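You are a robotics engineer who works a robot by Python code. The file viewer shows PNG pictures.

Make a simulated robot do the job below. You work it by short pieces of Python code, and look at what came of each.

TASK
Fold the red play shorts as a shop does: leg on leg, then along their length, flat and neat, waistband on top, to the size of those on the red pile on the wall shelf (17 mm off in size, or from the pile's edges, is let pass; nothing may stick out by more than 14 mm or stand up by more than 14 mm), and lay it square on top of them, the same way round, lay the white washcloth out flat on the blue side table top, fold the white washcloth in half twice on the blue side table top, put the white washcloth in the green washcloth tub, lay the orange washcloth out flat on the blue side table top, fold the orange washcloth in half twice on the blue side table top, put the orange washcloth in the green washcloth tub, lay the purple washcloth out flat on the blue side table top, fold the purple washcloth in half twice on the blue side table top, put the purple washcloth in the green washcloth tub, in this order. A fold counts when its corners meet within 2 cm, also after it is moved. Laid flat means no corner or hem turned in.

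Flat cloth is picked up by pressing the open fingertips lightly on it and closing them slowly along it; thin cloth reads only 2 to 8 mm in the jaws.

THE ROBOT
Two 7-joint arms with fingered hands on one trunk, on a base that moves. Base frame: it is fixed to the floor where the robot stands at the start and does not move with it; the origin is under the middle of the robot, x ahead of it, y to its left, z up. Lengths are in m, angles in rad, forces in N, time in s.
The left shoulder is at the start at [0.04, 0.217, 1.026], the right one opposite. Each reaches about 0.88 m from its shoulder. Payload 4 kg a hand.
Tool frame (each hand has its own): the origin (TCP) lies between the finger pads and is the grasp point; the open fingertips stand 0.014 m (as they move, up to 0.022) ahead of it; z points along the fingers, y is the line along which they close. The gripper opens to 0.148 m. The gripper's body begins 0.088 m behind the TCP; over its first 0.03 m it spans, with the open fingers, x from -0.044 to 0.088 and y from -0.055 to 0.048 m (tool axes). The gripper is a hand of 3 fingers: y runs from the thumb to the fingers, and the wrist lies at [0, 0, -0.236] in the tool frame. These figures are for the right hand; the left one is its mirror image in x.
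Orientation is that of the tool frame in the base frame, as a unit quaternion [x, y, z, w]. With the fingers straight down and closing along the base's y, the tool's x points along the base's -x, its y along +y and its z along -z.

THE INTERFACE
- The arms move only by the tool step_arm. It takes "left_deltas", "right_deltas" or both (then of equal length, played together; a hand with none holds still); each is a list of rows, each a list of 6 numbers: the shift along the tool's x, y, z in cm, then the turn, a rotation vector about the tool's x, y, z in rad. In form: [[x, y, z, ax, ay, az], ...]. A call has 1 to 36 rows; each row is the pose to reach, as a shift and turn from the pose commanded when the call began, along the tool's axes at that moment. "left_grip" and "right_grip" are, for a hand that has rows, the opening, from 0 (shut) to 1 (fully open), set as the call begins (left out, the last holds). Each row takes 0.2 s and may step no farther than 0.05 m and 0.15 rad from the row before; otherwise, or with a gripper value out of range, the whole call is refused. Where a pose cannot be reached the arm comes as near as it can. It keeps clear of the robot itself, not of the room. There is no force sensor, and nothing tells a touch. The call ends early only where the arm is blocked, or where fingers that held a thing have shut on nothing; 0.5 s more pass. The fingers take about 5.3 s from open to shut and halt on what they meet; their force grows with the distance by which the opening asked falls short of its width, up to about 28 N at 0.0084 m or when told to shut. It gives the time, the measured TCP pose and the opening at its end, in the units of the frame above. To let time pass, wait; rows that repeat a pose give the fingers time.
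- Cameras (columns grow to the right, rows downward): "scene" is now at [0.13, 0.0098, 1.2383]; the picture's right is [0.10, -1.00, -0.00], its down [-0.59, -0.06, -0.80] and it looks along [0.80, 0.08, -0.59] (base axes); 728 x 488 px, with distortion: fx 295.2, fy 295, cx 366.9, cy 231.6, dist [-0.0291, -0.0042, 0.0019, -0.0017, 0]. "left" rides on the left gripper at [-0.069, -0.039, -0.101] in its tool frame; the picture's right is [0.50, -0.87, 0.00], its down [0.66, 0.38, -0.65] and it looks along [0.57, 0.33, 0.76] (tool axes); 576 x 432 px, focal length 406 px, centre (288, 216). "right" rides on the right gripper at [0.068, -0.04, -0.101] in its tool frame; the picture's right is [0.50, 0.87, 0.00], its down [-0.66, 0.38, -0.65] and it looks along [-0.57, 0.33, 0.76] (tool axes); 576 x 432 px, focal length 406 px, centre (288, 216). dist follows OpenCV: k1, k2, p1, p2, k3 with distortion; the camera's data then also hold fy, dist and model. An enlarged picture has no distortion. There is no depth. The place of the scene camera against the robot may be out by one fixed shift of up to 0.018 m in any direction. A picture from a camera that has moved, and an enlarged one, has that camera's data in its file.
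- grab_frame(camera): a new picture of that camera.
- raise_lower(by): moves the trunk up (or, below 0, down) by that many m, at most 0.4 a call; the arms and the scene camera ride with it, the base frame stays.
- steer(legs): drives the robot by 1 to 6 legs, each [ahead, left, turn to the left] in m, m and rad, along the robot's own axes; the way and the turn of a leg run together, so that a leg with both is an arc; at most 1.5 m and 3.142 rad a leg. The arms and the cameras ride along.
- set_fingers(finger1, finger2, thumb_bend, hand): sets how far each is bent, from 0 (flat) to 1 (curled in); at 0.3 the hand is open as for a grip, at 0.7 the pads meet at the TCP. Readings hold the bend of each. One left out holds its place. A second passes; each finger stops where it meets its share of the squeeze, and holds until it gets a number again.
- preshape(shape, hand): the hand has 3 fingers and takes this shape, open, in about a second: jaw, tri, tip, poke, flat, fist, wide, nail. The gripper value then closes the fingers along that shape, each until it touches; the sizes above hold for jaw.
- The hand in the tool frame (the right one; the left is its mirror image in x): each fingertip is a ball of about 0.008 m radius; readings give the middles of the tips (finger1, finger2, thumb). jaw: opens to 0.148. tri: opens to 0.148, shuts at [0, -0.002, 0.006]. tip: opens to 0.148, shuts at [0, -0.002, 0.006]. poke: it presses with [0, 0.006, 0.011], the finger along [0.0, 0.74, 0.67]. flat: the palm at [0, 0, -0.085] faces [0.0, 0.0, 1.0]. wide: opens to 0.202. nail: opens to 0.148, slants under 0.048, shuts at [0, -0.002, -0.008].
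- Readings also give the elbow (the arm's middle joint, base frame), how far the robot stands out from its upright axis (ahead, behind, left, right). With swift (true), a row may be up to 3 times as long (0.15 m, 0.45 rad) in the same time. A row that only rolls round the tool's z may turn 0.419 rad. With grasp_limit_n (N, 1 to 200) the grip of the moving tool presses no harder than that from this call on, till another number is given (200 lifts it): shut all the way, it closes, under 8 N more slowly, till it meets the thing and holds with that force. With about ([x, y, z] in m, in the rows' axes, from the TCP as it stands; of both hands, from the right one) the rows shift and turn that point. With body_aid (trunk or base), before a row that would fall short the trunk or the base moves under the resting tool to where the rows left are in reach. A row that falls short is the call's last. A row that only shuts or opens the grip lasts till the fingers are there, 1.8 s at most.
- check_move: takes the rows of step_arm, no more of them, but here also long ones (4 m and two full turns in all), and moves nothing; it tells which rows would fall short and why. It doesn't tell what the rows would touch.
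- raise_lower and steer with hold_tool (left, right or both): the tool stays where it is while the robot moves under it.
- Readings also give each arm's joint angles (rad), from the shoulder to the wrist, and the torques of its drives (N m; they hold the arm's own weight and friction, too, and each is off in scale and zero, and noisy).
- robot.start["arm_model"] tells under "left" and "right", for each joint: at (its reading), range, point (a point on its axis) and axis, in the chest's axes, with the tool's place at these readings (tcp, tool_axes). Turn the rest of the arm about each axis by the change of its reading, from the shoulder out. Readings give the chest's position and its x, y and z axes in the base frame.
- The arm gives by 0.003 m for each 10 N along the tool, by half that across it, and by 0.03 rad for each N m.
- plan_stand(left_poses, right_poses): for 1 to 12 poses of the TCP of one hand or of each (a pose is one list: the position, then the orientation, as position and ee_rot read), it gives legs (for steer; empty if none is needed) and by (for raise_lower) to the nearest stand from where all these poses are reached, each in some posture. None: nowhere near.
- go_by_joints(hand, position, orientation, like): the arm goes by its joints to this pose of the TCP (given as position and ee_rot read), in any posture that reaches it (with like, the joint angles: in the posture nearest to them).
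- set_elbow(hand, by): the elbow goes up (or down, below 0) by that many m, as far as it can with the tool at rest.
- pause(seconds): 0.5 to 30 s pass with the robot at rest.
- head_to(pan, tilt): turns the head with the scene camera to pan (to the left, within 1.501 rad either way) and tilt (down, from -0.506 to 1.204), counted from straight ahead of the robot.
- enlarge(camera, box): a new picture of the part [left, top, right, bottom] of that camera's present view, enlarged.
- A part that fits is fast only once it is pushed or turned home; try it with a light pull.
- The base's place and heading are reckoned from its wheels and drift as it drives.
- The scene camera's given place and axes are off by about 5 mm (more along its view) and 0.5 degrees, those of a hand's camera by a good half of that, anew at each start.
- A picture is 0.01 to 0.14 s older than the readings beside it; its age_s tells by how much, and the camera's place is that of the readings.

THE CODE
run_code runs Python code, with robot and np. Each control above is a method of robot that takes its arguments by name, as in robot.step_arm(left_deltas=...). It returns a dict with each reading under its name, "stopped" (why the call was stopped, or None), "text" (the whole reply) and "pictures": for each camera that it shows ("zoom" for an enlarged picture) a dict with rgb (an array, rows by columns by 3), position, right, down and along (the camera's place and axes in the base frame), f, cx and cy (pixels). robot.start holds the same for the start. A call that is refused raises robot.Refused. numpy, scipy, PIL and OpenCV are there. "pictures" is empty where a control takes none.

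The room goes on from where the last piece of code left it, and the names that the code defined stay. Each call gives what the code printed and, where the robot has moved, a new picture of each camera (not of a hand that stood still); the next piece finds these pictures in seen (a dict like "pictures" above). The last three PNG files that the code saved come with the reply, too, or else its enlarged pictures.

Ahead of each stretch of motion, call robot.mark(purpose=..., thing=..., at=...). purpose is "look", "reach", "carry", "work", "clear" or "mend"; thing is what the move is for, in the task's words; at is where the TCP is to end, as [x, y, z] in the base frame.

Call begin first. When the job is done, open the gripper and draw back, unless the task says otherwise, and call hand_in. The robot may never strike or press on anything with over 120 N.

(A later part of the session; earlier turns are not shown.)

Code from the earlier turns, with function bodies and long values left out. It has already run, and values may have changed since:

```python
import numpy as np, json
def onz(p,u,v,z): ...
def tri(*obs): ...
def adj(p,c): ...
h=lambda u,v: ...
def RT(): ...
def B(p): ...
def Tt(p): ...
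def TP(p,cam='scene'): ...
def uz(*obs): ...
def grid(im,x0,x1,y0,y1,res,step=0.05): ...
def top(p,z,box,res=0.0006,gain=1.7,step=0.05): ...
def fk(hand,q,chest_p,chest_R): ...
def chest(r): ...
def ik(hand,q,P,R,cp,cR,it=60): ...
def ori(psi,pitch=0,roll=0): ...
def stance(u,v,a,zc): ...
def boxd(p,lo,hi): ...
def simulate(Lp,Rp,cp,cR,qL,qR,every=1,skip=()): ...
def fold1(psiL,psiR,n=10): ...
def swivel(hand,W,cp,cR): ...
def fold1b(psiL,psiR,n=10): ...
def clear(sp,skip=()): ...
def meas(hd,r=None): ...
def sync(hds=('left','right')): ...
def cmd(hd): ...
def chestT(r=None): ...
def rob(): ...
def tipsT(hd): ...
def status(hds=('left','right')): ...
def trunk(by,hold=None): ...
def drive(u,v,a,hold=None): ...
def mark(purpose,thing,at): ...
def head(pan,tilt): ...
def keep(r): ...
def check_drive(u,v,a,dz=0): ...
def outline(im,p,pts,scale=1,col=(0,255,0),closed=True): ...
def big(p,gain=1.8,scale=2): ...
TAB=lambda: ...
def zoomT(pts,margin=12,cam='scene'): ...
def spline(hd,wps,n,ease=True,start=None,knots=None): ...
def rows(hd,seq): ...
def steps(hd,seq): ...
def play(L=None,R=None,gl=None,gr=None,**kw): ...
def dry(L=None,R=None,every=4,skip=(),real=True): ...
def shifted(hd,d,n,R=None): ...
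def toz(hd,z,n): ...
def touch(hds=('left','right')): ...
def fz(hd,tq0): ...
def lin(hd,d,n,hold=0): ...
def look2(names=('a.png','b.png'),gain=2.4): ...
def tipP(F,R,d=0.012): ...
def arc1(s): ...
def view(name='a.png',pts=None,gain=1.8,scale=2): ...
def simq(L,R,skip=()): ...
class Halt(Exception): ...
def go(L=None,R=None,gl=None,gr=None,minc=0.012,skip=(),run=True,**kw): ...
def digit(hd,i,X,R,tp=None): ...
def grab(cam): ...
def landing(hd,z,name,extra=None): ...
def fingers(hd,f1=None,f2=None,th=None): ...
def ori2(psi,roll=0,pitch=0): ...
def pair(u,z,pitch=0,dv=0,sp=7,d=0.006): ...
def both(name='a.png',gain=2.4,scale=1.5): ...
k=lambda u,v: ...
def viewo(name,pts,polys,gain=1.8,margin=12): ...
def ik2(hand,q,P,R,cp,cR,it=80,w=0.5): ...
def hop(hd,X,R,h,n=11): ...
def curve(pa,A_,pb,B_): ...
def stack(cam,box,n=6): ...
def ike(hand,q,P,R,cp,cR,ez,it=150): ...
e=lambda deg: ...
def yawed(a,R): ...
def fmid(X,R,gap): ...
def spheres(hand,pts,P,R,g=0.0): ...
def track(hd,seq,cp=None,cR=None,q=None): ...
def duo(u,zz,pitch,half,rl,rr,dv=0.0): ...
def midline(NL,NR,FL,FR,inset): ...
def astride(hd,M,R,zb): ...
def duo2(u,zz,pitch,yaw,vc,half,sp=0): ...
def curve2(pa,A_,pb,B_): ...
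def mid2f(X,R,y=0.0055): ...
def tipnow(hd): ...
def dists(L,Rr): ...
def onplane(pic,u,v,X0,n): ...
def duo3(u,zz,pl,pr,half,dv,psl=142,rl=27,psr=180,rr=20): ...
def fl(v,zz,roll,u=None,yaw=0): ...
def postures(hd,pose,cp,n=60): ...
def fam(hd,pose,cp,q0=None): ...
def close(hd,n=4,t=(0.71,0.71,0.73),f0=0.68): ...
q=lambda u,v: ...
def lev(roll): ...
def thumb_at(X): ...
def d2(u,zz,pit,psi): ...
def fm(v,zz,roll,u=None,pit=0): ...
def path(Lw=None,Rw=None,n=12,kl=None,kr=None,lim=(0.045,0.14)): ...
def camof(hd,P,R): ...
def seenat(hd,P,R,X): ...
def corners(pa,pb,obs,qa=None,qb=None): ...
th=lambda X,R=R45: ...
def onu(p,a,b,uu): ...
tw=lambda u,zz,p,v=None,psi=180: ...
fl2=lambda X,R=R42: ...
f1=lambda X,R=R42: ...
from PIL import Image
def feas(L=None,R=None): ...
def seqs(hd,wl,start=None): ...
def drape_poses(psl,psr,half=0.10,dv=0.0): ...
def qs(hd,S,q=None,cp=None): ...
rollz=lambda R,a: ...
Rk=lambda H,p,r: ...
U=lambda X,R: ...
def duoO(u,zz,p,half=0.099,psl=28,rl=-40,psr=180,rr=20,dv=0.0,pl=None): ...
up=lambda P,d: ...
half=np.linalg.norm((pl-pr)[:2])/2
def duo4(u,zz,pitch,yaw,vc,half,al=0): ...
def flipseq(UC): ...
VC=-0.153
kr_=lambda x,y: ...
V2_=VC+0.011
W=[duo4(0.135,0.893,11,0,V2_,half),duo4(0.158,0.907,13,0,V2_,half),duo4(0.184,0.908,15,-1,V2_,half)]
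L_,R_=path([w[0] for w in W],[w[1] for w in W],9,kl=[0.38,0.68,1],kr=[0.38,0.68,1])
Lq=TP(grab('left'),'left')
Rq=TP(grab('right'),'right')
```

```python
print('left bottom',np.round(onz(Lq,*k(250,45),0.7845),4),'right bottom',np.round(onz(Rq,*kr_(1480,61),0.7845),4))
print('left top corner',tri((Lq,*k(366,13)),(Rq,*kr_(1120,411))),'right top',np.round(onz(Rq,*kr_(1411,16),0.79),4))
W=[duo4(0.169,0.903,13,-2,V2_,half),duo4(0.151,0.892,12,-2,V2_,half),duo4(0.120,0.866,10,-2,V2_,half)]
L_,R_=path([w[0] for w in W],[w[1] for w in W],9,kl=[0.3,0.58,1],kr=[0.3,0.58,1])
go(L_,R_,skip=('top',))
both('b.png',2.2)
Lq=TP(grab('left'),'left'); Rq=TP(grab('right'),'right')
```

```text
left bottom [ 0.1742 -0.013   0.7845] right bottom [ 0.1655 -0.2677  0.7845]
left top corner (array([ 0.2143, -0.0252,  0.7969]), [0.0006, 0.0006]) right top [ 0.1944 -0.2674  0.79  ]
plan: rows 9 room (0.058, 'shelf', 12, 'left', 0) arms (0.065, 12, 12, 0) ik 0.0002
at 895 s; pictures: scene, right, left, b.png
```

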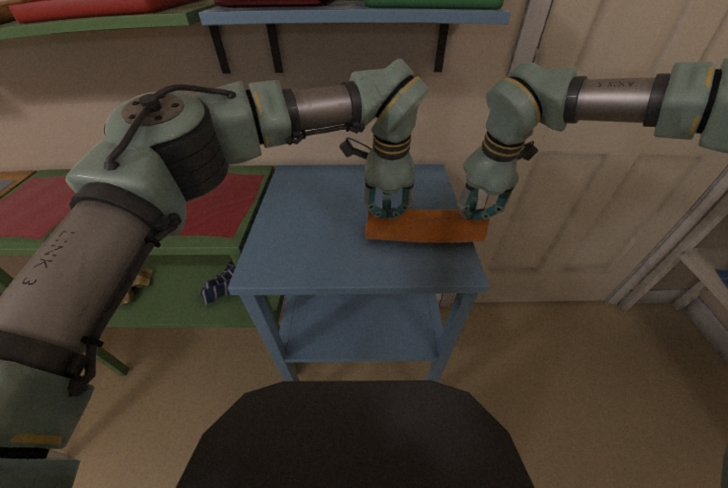

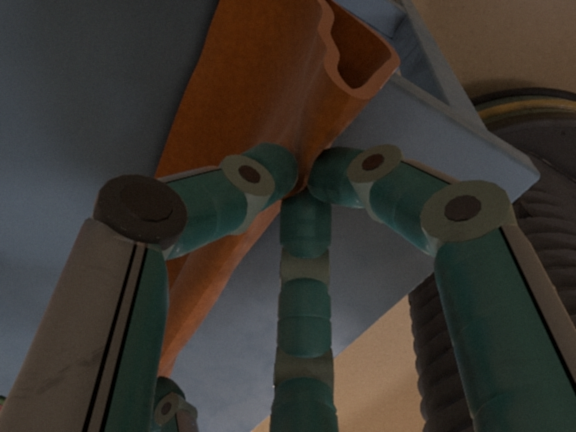

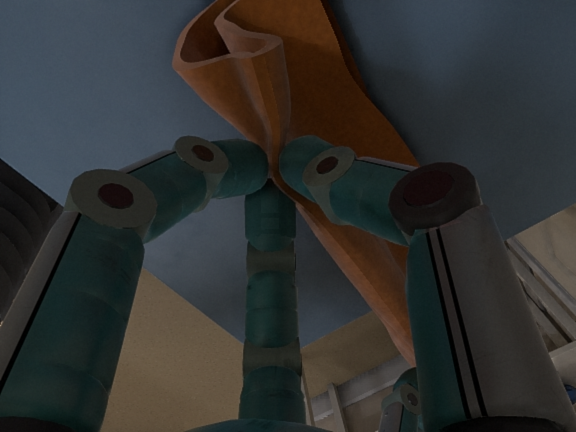

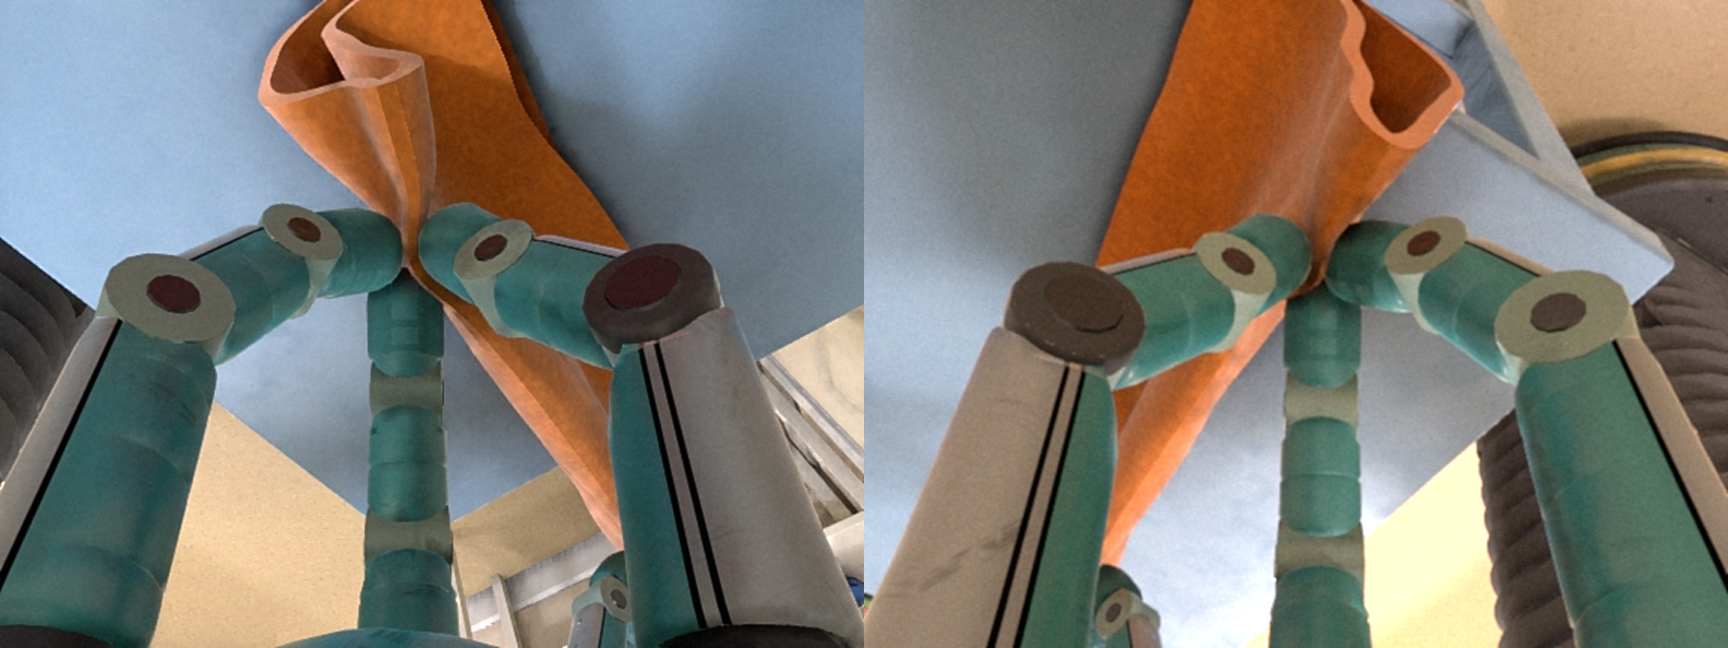

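```python
print('right: top',[np.round(onz(Rq,*kr_(*p_),0.790),4) for p_ in ((1193,0),(1160,95),(1128,170),(1098,255))])
print('left: bottom',[np.round(onz(Lq,*k(*p_),0.7845),4) for p_ in ((492,0),(520,60),(550,135))])
print('       top',[np.round(onz(Lq,*k(*p_),0.790),4) for p_ in ((481,0),(510,65),(548,140),(590,190),(628,245))])
```

```text
right: top [array([ 0.1782, -0.2452,  0.79  ]), array([ 0.1773, -0.2148,  0.79  ]), array([ 0.1783, -0.185 ,  0.79  ]), array([ 0.1774, -0.1456,  0.79  ])]
left: bottom [array([ 0.1757, -0.0379,  0.7845]), array([ 0.1751, -0.0577,  0.7845]), array([ 0.1727, -0.0852,  0.7845])]
       top [array([ 0.1723, -0.0348,  0.79  ]), array([ 0.1711, -0.0553,  0.79  ]), array([ 0.1708, -0.0836,  0.79  ]), array([ 0.1756, -0.109 ,  0.79  ]), array([ 0.1789, -0.139 ,  0.79  ])]
at 895 s; pictures: none, as the robot has not moved
```

```python
pl,pr=cmd('left'),cmd('right')
L_,R_=path([(pl[0]+[0,0.001,0.008],pl[1])],[(pr[0]+[-0.002,0.002,0.017],pr[1])],4)
print(dists(L_,R_))
go(L_,R_,skip=('top',))
both('b.png',2.2)
Lq=TP(grab('left'),'left'); Rq=TP(grab('right'),'right')
```

```text
[0.175 0.175 0.175 0.175]
plan: rows 4 room (0.106, 'shelf', 12, 'left', 2) arms (0.065, 12, 12, 0) ik 0.0001
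at 897 s; pictures: scene, right, left, b.png
```

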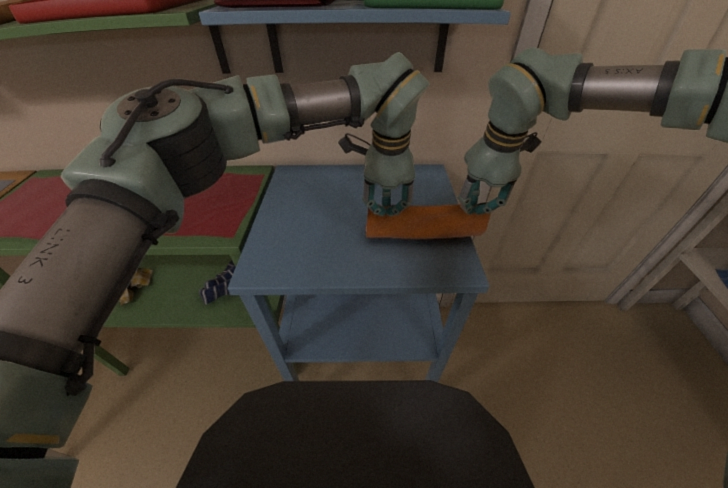

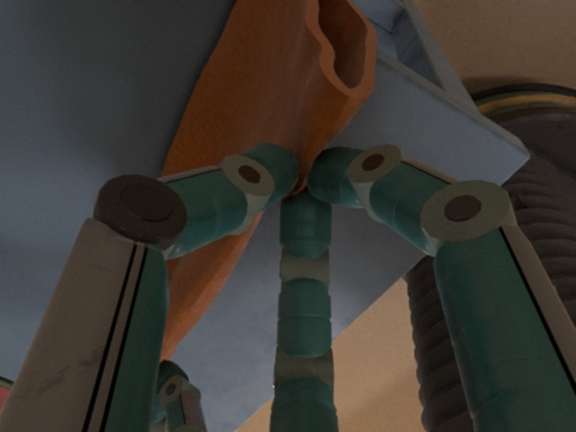

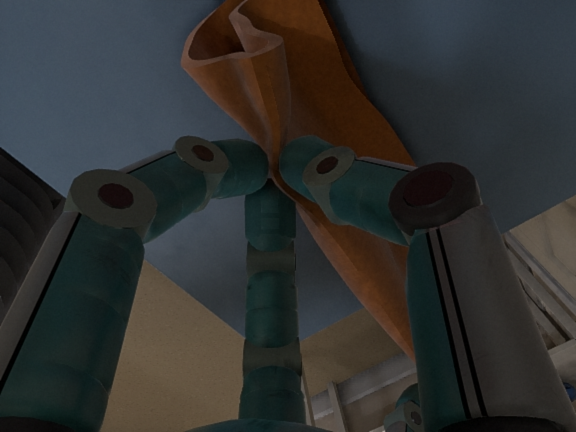

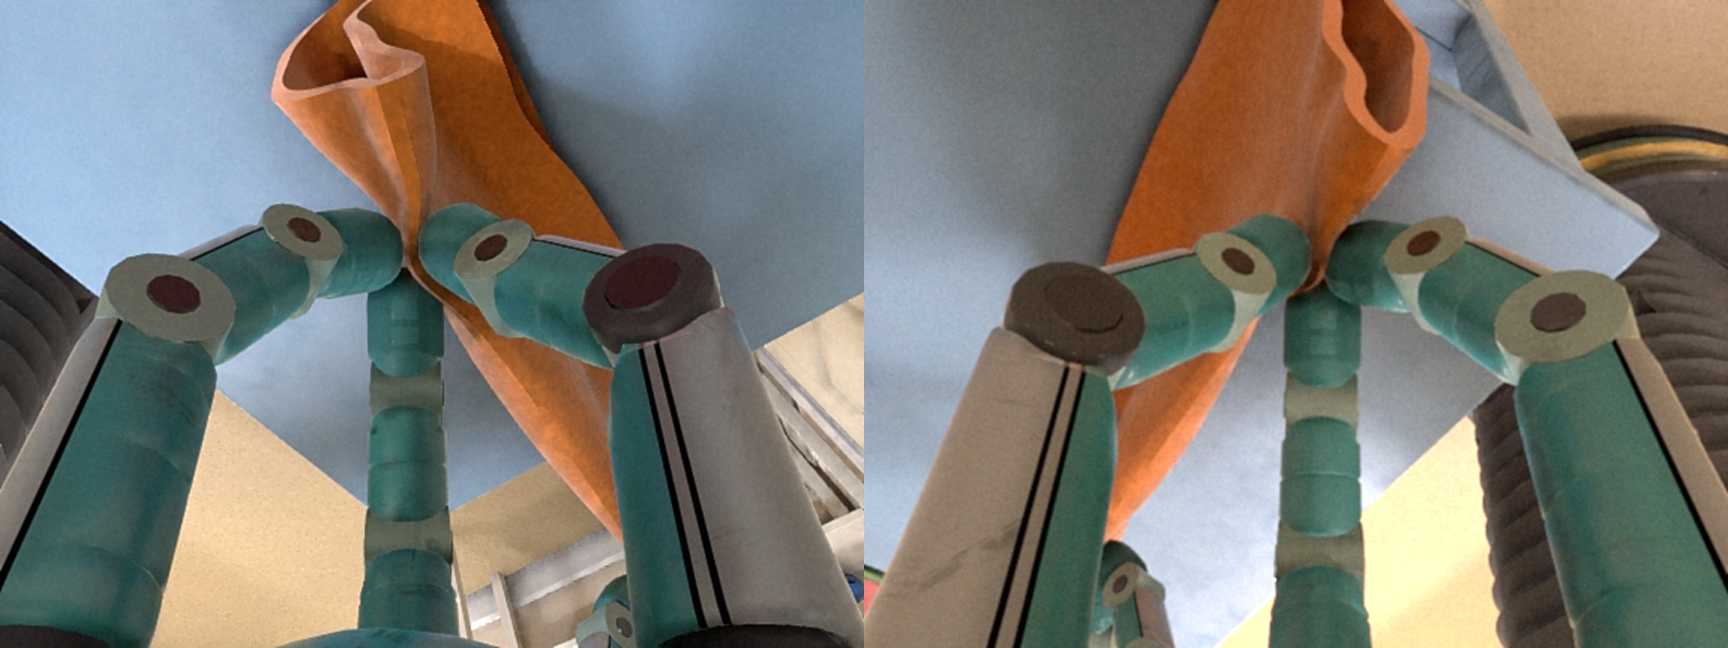

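```python
print('right: top',[np.round(onz(Rq,*kr_(*p_),0.790),4) for p_ in ((1220,0),(1192,60),(1170,100),(1135,185),(1108,250))])
print('left: bottom',[np.round(onz(Lq,*k(*p_),0.7845),4) for p_ in ((488,0),(515,60),(546,138))])
print('       top',[np.round(onz(Lq,*k(*p_),0.790),4) for p_ in ((477,0),(506,65),(545,142),(585,190),(622,245))])
```

```text
right: top [array([ 0.1725, -0.2429,  0.79  ]), array([ 0.1735, -0.2218,  0.79  ]), array([ 0.1754, -0.2057,  0.79  ]), array([ 0.1758, -0.1686,  0.79  ]), array([ 0.1762, -0.1347,  0.79  ])]
left: bottom [array([ 0.1757, -0.038 ,  0.7845]), array([ 0.1747, -0.0582,  0.7845]), array([ 0.172 , -0.0878,  0.7845])]
       top [array([ 0.1722, -0.0348,  0.79  ]), array([ 0.1709, -0.056 ,  0.79  ]), array([ 0.1705, -0.0862,  0.79  ]), array([ 0.1751, -0.1114,  0.79  ]), array([ 0.1781, -0.1421,  0.79  ])]
at 897 s; pictures: none, as the robot has not moved
```

```python
V3=V2_+0.001
W=[duo4(0.096,0.850,12,-1,V3,half),duo4(0.073,0.823,16,-0.5,V3,half),duo4(0.058,0.805,20,0,V3,half)]
L_,R_=path([w[0] for w in W],[w[1] for w in W],8,kl=[0.4,0.75,1],kr=[0.4,0.75,1])
go(L_,R_,skip=('top',))
touch()
both('b.png',2.2)
pv3=view('a.png',[[0.2,0.02,0.78],[0.2,0.02,0.86],[0.0,-0.32,0.78],[0.0,0.02,0.78]])
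```

```text
plan: rows 8 room (0.104, 'legR', 15, 'right', 7) arms (0.065, 12, 12, 0) ik 0.0001
  left zc 0.8106 err [ 1.  -0.8  0.5] rot [0.004 0.002 0.001] tips z [0.8025 0.8026 0.8089] gap 0.0042 tq [18.99, -0.36, 7.28, -1.37, -0.17]
  right zc 0.8106 err [ 2.1  0.4 -0.6] rot [0.003 0.003 0.001] tips z [0.8012 0.8016 0.808 ] gap 0.0033 tq [18.46, -0.89, 8.36, -1.58, -0.21]
at 899 s; pictures: scene, right, left, b.png, a.png
```

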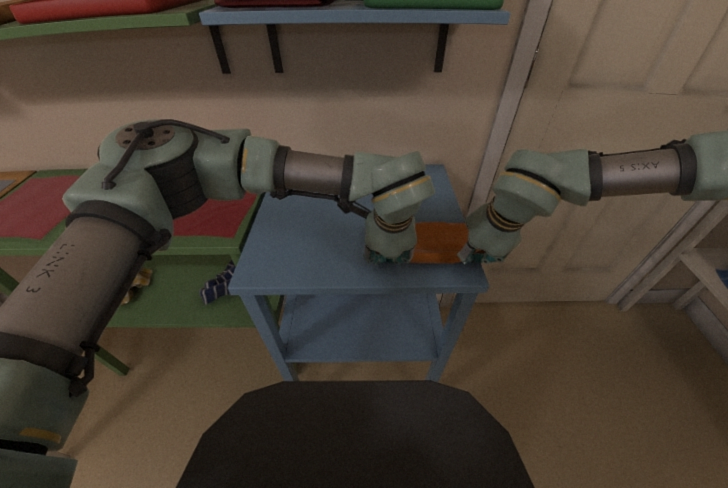

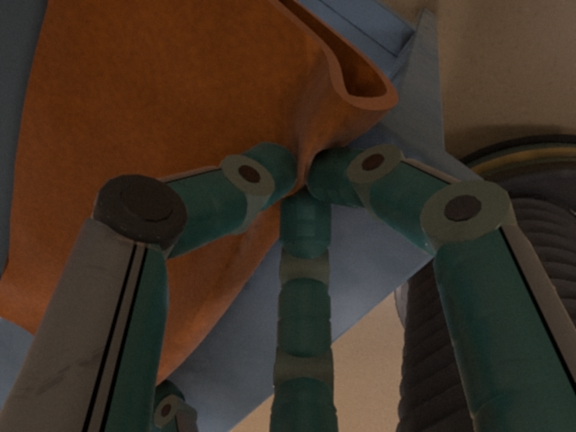

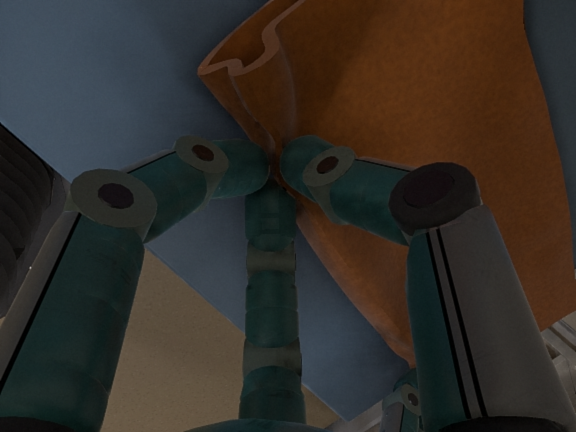

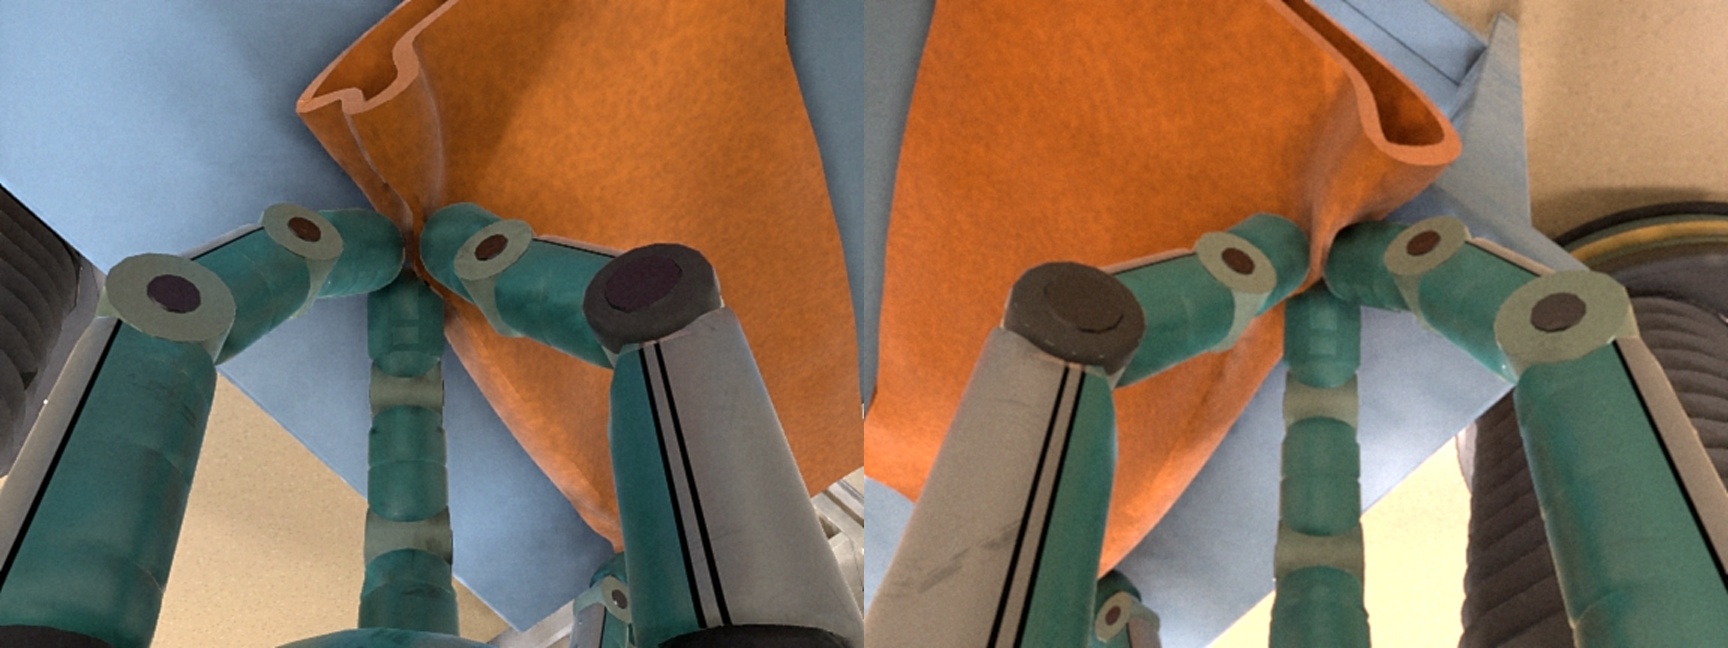

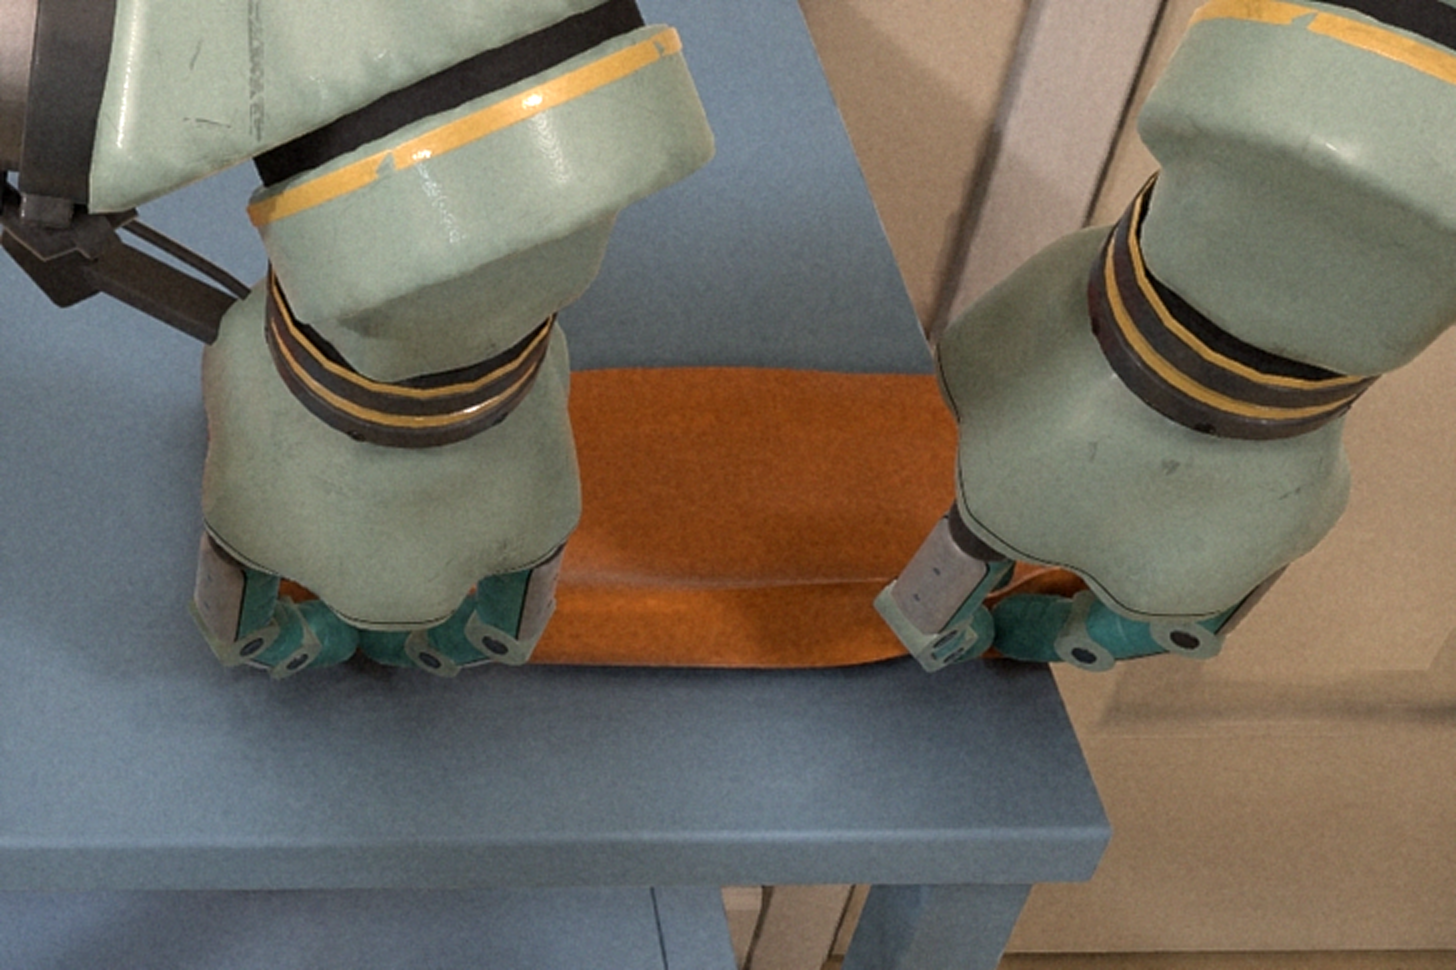

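```python
mark('clear','orange washcloth',[0.09,-0.235,0.85])
fingers('left',0.685,0.685,0.52); fingers('right',0.685,0.685,0.52)
pl,pr=tipnow('left'),tipnow('right')
Lw=[tipP(pl+[-0.008,0,0.010],ori2(180,0,20),0.006),tipP(pl+[-0.008,0.004,0.035],ori2(180,-3,18),0.006),tipP([0.085,0.045,0.875],ori2(160,-14,14),0.006)]
Rw=[tipP(pr+[-0.008,0,0.010],ori2(180,0,20),0.006),tipP(pr+[-0.008,-0.002,0.035],ori2(182,3,18),0.006),tipP([0.095,-0.262,0.86],ori2(205,22,12),0.006)]
L_,R_=path(Lw,Rw,10,kl=[0.2,0.45,1],kr=[0.2,0.45,1])
go(L_,R_,skip=('top',))
both('b.png',2.2)
pv3=view('a.png',[[0.2,0.02,0.78],[0.2,0.02,0.82],[0.0,-0.32,0.78],[0.0,0.02,0.78]])
Lq=TP(grab('left'),'left'); Rq=TP(grab('right'),'right')
```

```text
plan: rows 10 room (0.105, 'legR', 15, 'right', 0) arms (0.065, 12, 12, 0) ik 0.0002
at 904 s; pictures: scene, right, left, b.png, a.png
```

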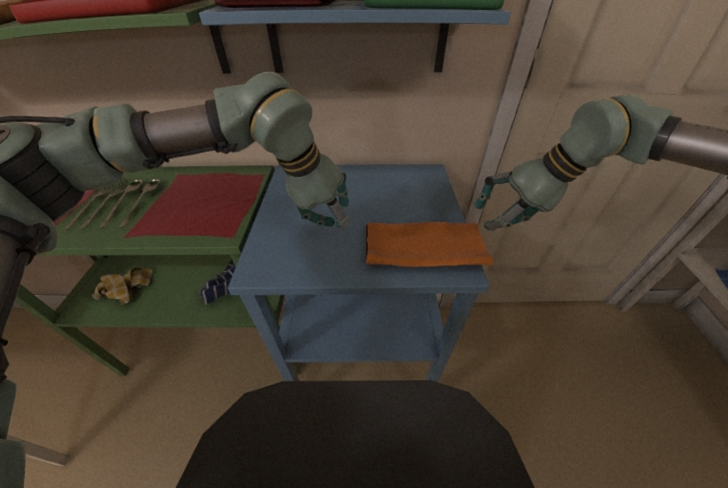

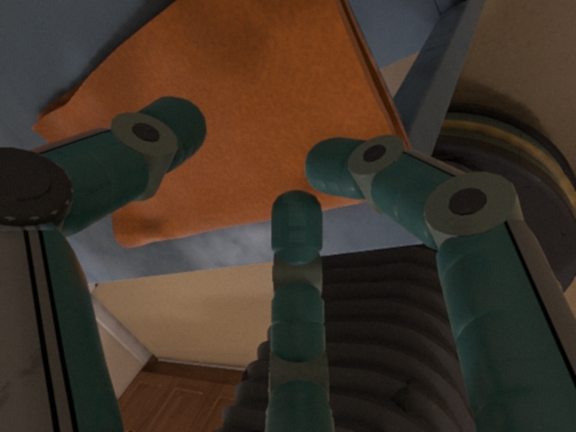

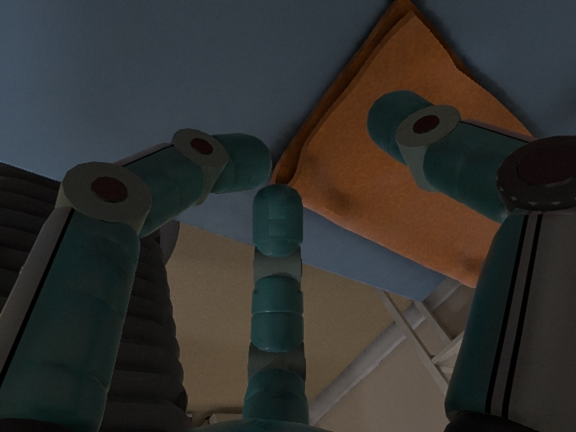

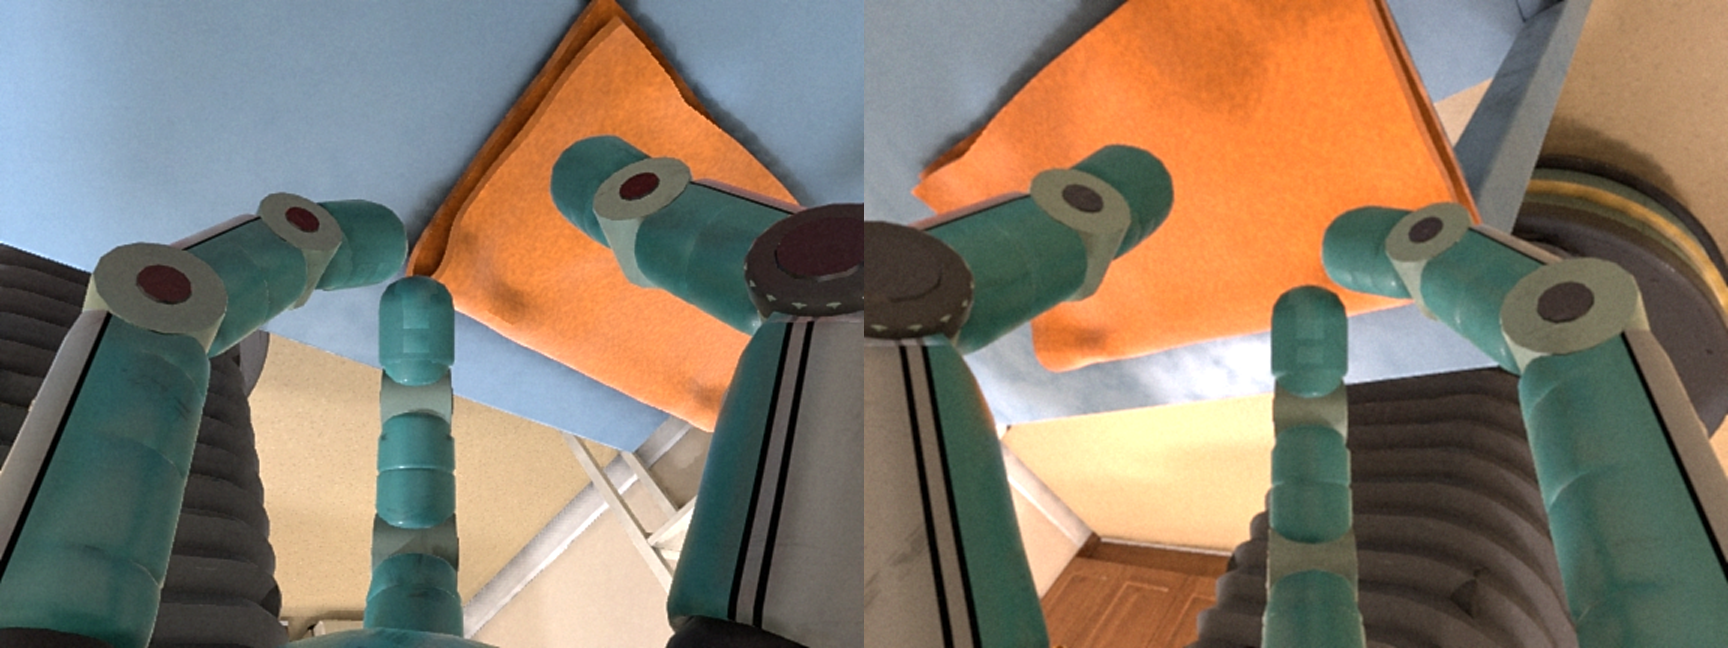

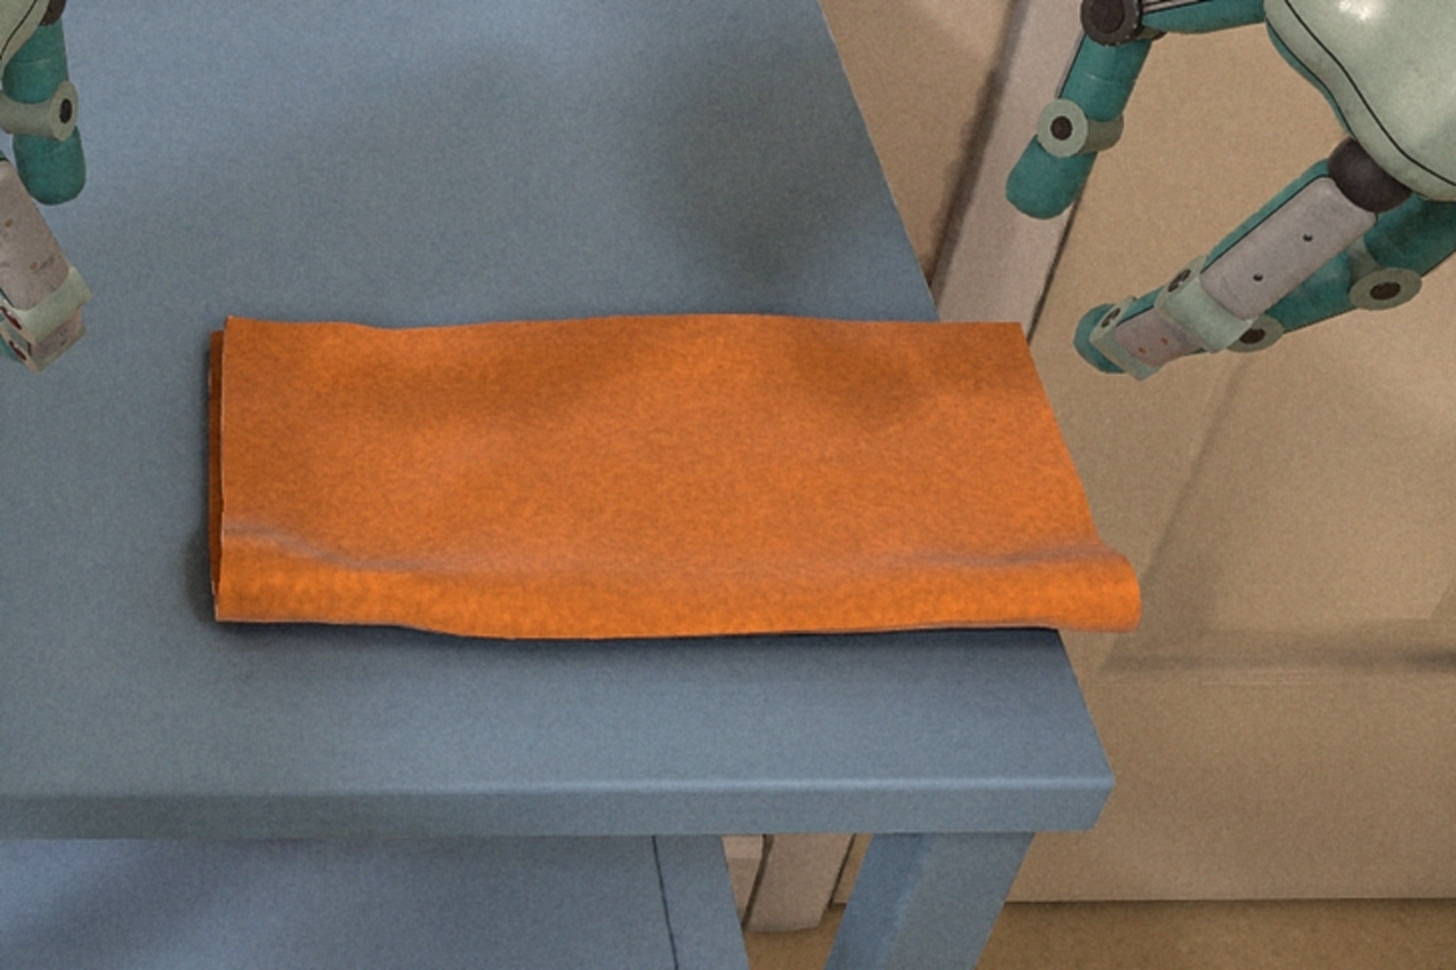

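```python
print('left top corner',tri((pv3,*h(228,317)),(Lq,*k(621,19))))
print('left bottom corner',onz(pv3,*h(212,331),0.786), onz(Lq,*k(592,3),0.786))
print('left hems top',[np.round(onz(pv3,*h(*p_),0.790),4) for p_ in ((225,400),(223,480))],'bottom',[np.round(onz(pv3,*h(*p_),0.7845),4) for p_ in ((211,400),(210,480))])
print('right top corner',onz(pv3,*h(1021,323),0.789),[np.round(onz(pv3,*h(*p_),0.789),4) for p_ in ((1060,440),(1092,530))])
print('tube',[np.round(onz(pv3,*h(*p_),0.787),4) for p_ in ((220,620),(520,639),(900,631),(1135,631))])
zr=stack('right',[300,0,460,160],3); Image.fromarray(big(zr,2.4,2)).save('a.png')
```

```text
left top corner (array([ 0.1697, -0.0184,  0.7927]), [0.0002, 0.0002])
left bottom corner [ 0.1708 -0.0134  0.786 ] [ 0.168  -0.0094  0.786 ]
left hems top [array([ 0.1347, -0.0172,  0.79  ]), array([ 0.1006, -0.0163,  0.79  ])] bottom [array([ 0.1404, -0.0129,  0.7845]), array([ 0.1059, -0.0124,  0.7845])]
right top corner [ 0.169  -0.2724  0.789 ] [array([ 0.1161, -0.2694,  0.789 ]), array([ 0.0793, -0.2679,  0.789 ])]
tube [array([ 0.0493, -0.015 ,  0.787 ]), array([ 0.0417, -0.0981,  0.787 ]), array([ 0.0437, -0.2042,  0.787 ]), array([ 0.0431, -0.2695,  0.787 ])]
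at 904 s; pictures: a.png
```

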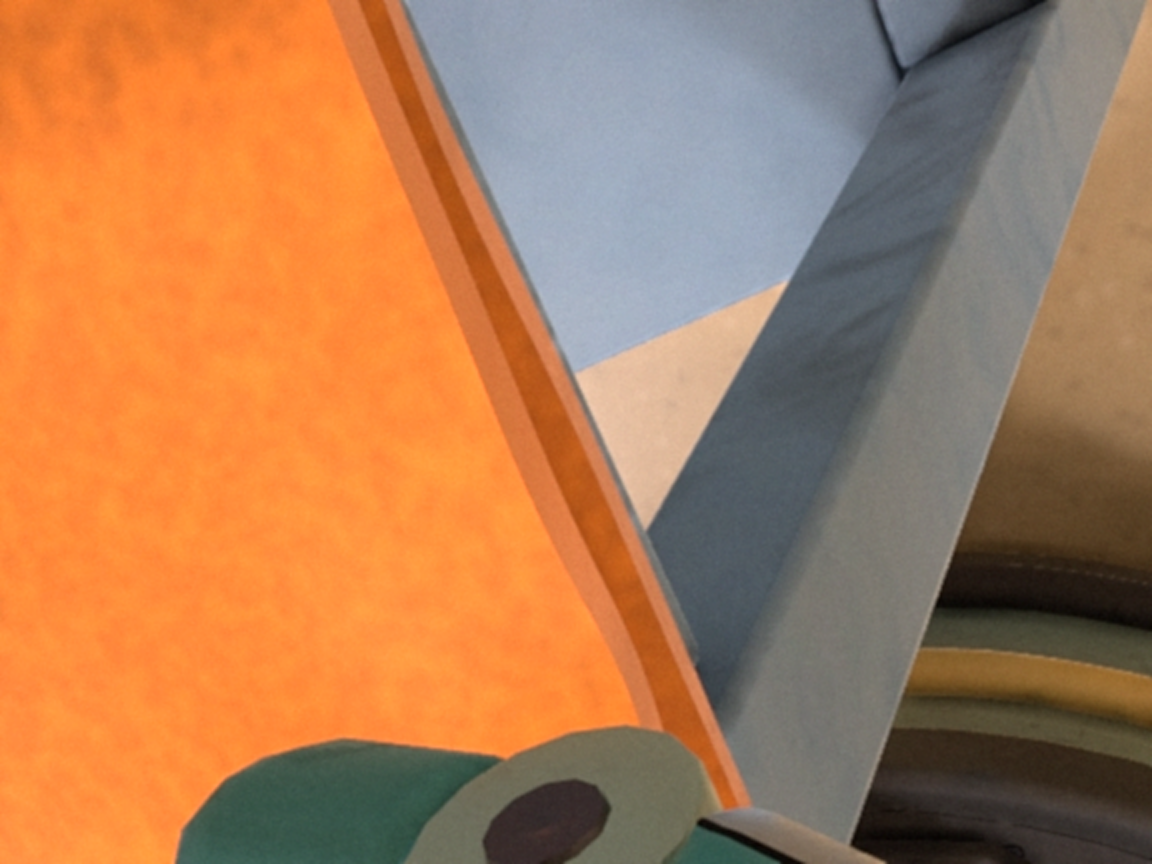

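```python
UC=0.106
mark('work','orange washcloth',[UC,-0.237,0.797])
Rd=ori2(262,32,0)
_,R_=path(None,[mid2f([0.103,-0.24,0.828],ori2(240,28,4)),mid2f([UC,-0.224,0.803],Rd),mid2f([UC,-0.224,0.7955],Rd)],10)
R_+=[R_[-1]]
go(None,R_,skip=('top',))
touch(['right']); print(tipsT('right'))
```

```text
plan: rows 11 room (0.099, 'legR', 15, 'right', 9) arms (0.239, 17, 17, 7) ik 0.0001
  right zc 0.8035 err [ 2.4  0.8 -0.3] rot [ 0.003 -0.001  0.001] tips z [0.7947 0.7957 0.8195] gap 0.0326 tq [20.34, -0.12, 8.79, -1.41, 0.54]
[[ 0.1188 -0.2238  0.7947]
 [ 0.0981 -0.2218  0.7957]
 [ 0.1148 -0.1843  0.8195]]
at 906 s; pictures: scene, right
```

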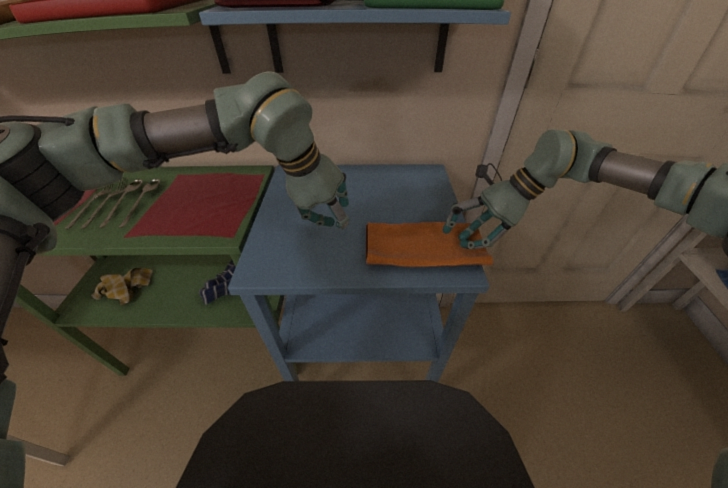

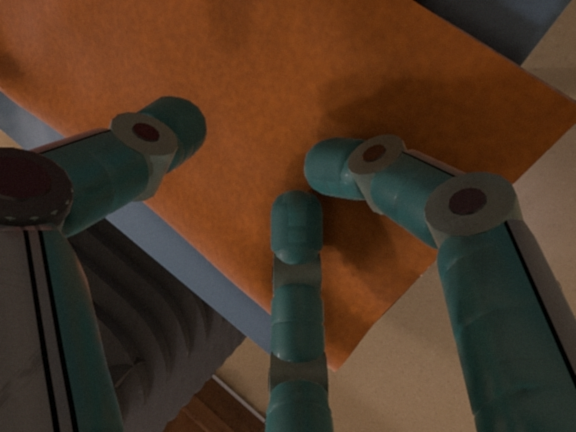

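```python
R55=ori2(270,55,0)
_,Ra=path(None,[mid2f([UC,-0.226,0.7945],Rd),mid2f([UC,-0.237,0.7945],Rd)],4)
Rb=spline('right',[mid2f([UC,-0.239,0.812],Rd),mid2f([UC,-0.28,0.822],ori2(266,42,0)),mid2f([UC-0.002,-0.318,0.80],ori2(270,52,0))],8,start=Ra[-1])
go(None,Ra+[Ra[-1]]+Rb,skip=('top',))
fingers('right',0.685,0.685,0.42)
pv3=view('a.png',[[0.2,0.02,0.78],[0.2,0.02,0.82],[0.0,-0.34,0.78],[0.0,0.02,0.78]])
Rq=TP(grab('right'),'right')
```

```text
plan: rows 13 room (0.098, 'legR', 15, 'right', 0) arms (0.244, 17, 17, 0) ik 0.0002
at 910 s; pictures: scene, right, a.png
```

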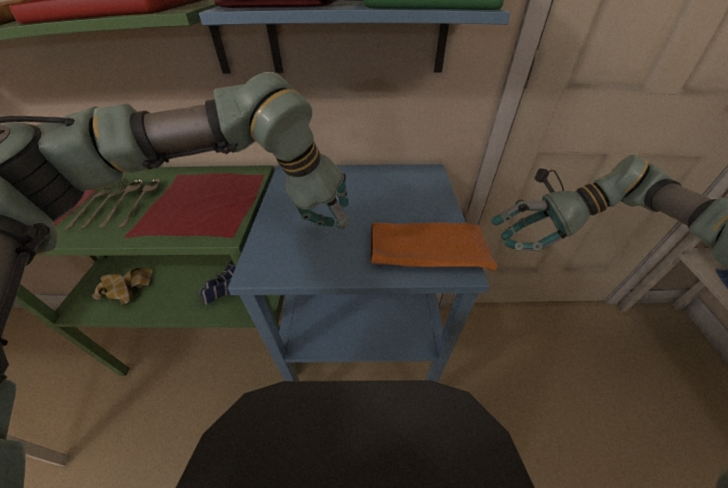

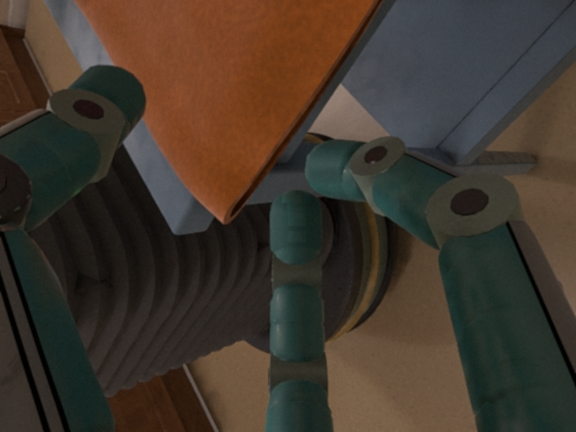

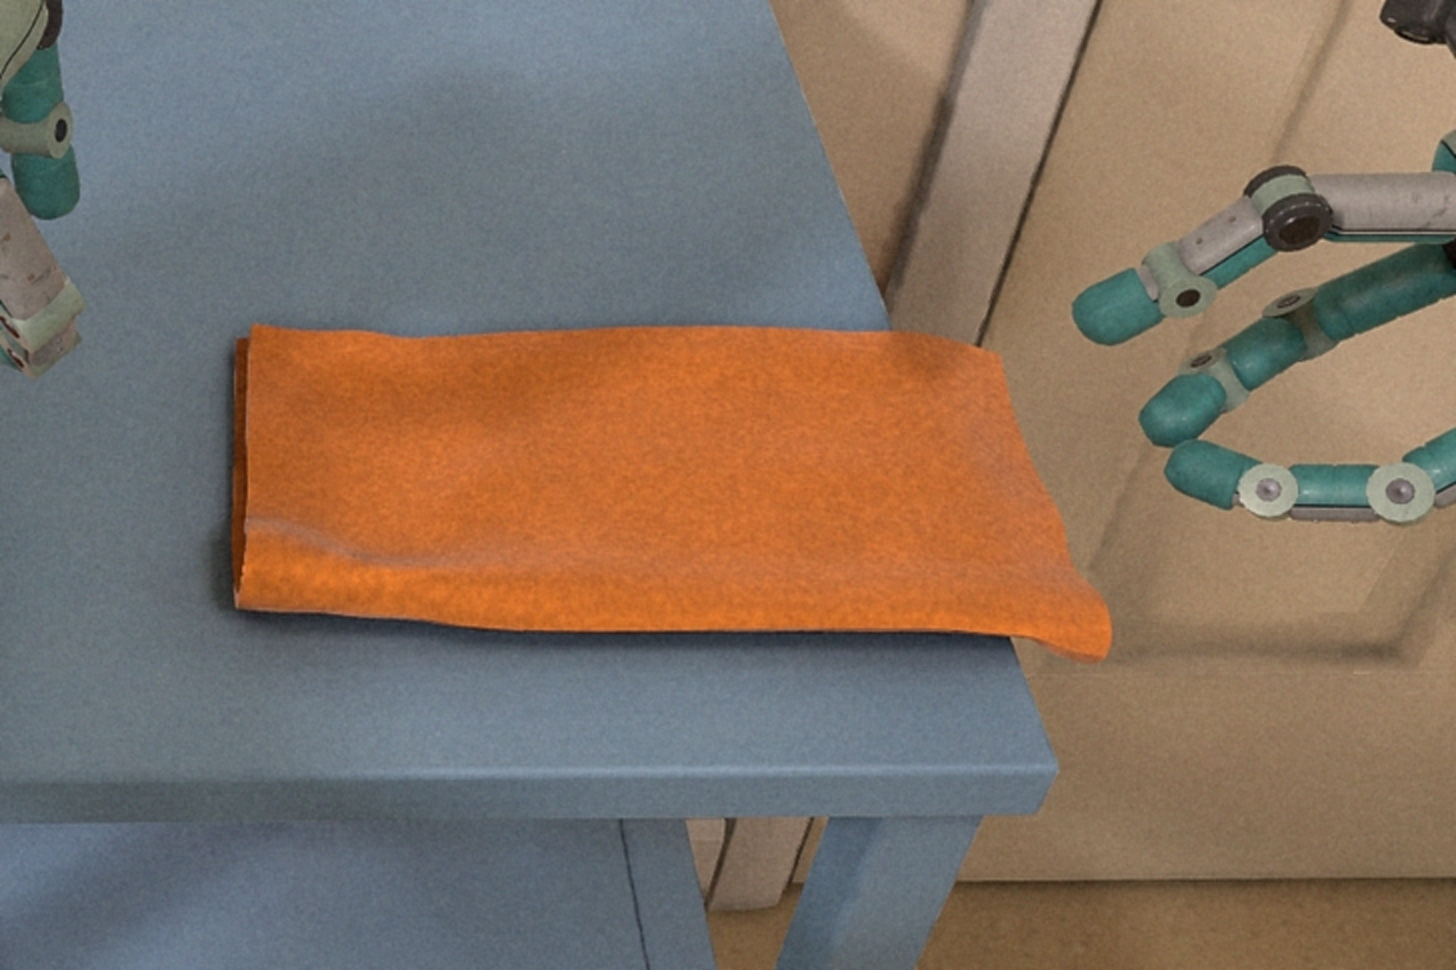

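```python
UC=0.106
mark('reach','orange washcloth',[UC,-0.26,0.79])
W=[mid2f([UC-0.002,-0.316,0.764],R55),mid2f([UC,-0.293,0.7545],R55),mid2f([UC,-0.2685,0.7565],R55),mid2f([UC,-0.2648,0.774],R55),mid2f([UC,-0.262,0.787],R55)]
_,R_=path(None,W,11)
go(None,R_,skip=('top',))
touch(['right']); print(tipsT('right'))
Rq=TP(grab('right'),'right'); Image.fromarray(big(Rq,2.2,2)).save('b.png')
pv3=view('a.png',[[0.2,0.02,0.78],[0.2,0.02,0.82],[0.0,-0.34,0.78],[0.0,0.02,0.78]])
```

```text
plan: rows 11 room (0.094, 'legR', 15, 'right', 7) arms (0.289, 17, 17, 10) ik 0.0002
  right zc 0.7949 err [ 2.2  0.1 -0.8] rot [-0.005  0.001 -0.001] tips z [0.7856 0.786  0.839 ] gap 0.0517 tq [21.33, 1.42, 8.51, -0.2, 0.95]
[[ 0.1189 -0.2623  0.7856]
 [ 0.0978 -0.2617  0.786 ]
 [ 0.1089 -0.2245  0.839 ]]
at 913 s; pictures: scene, right, b.png, a.png
```

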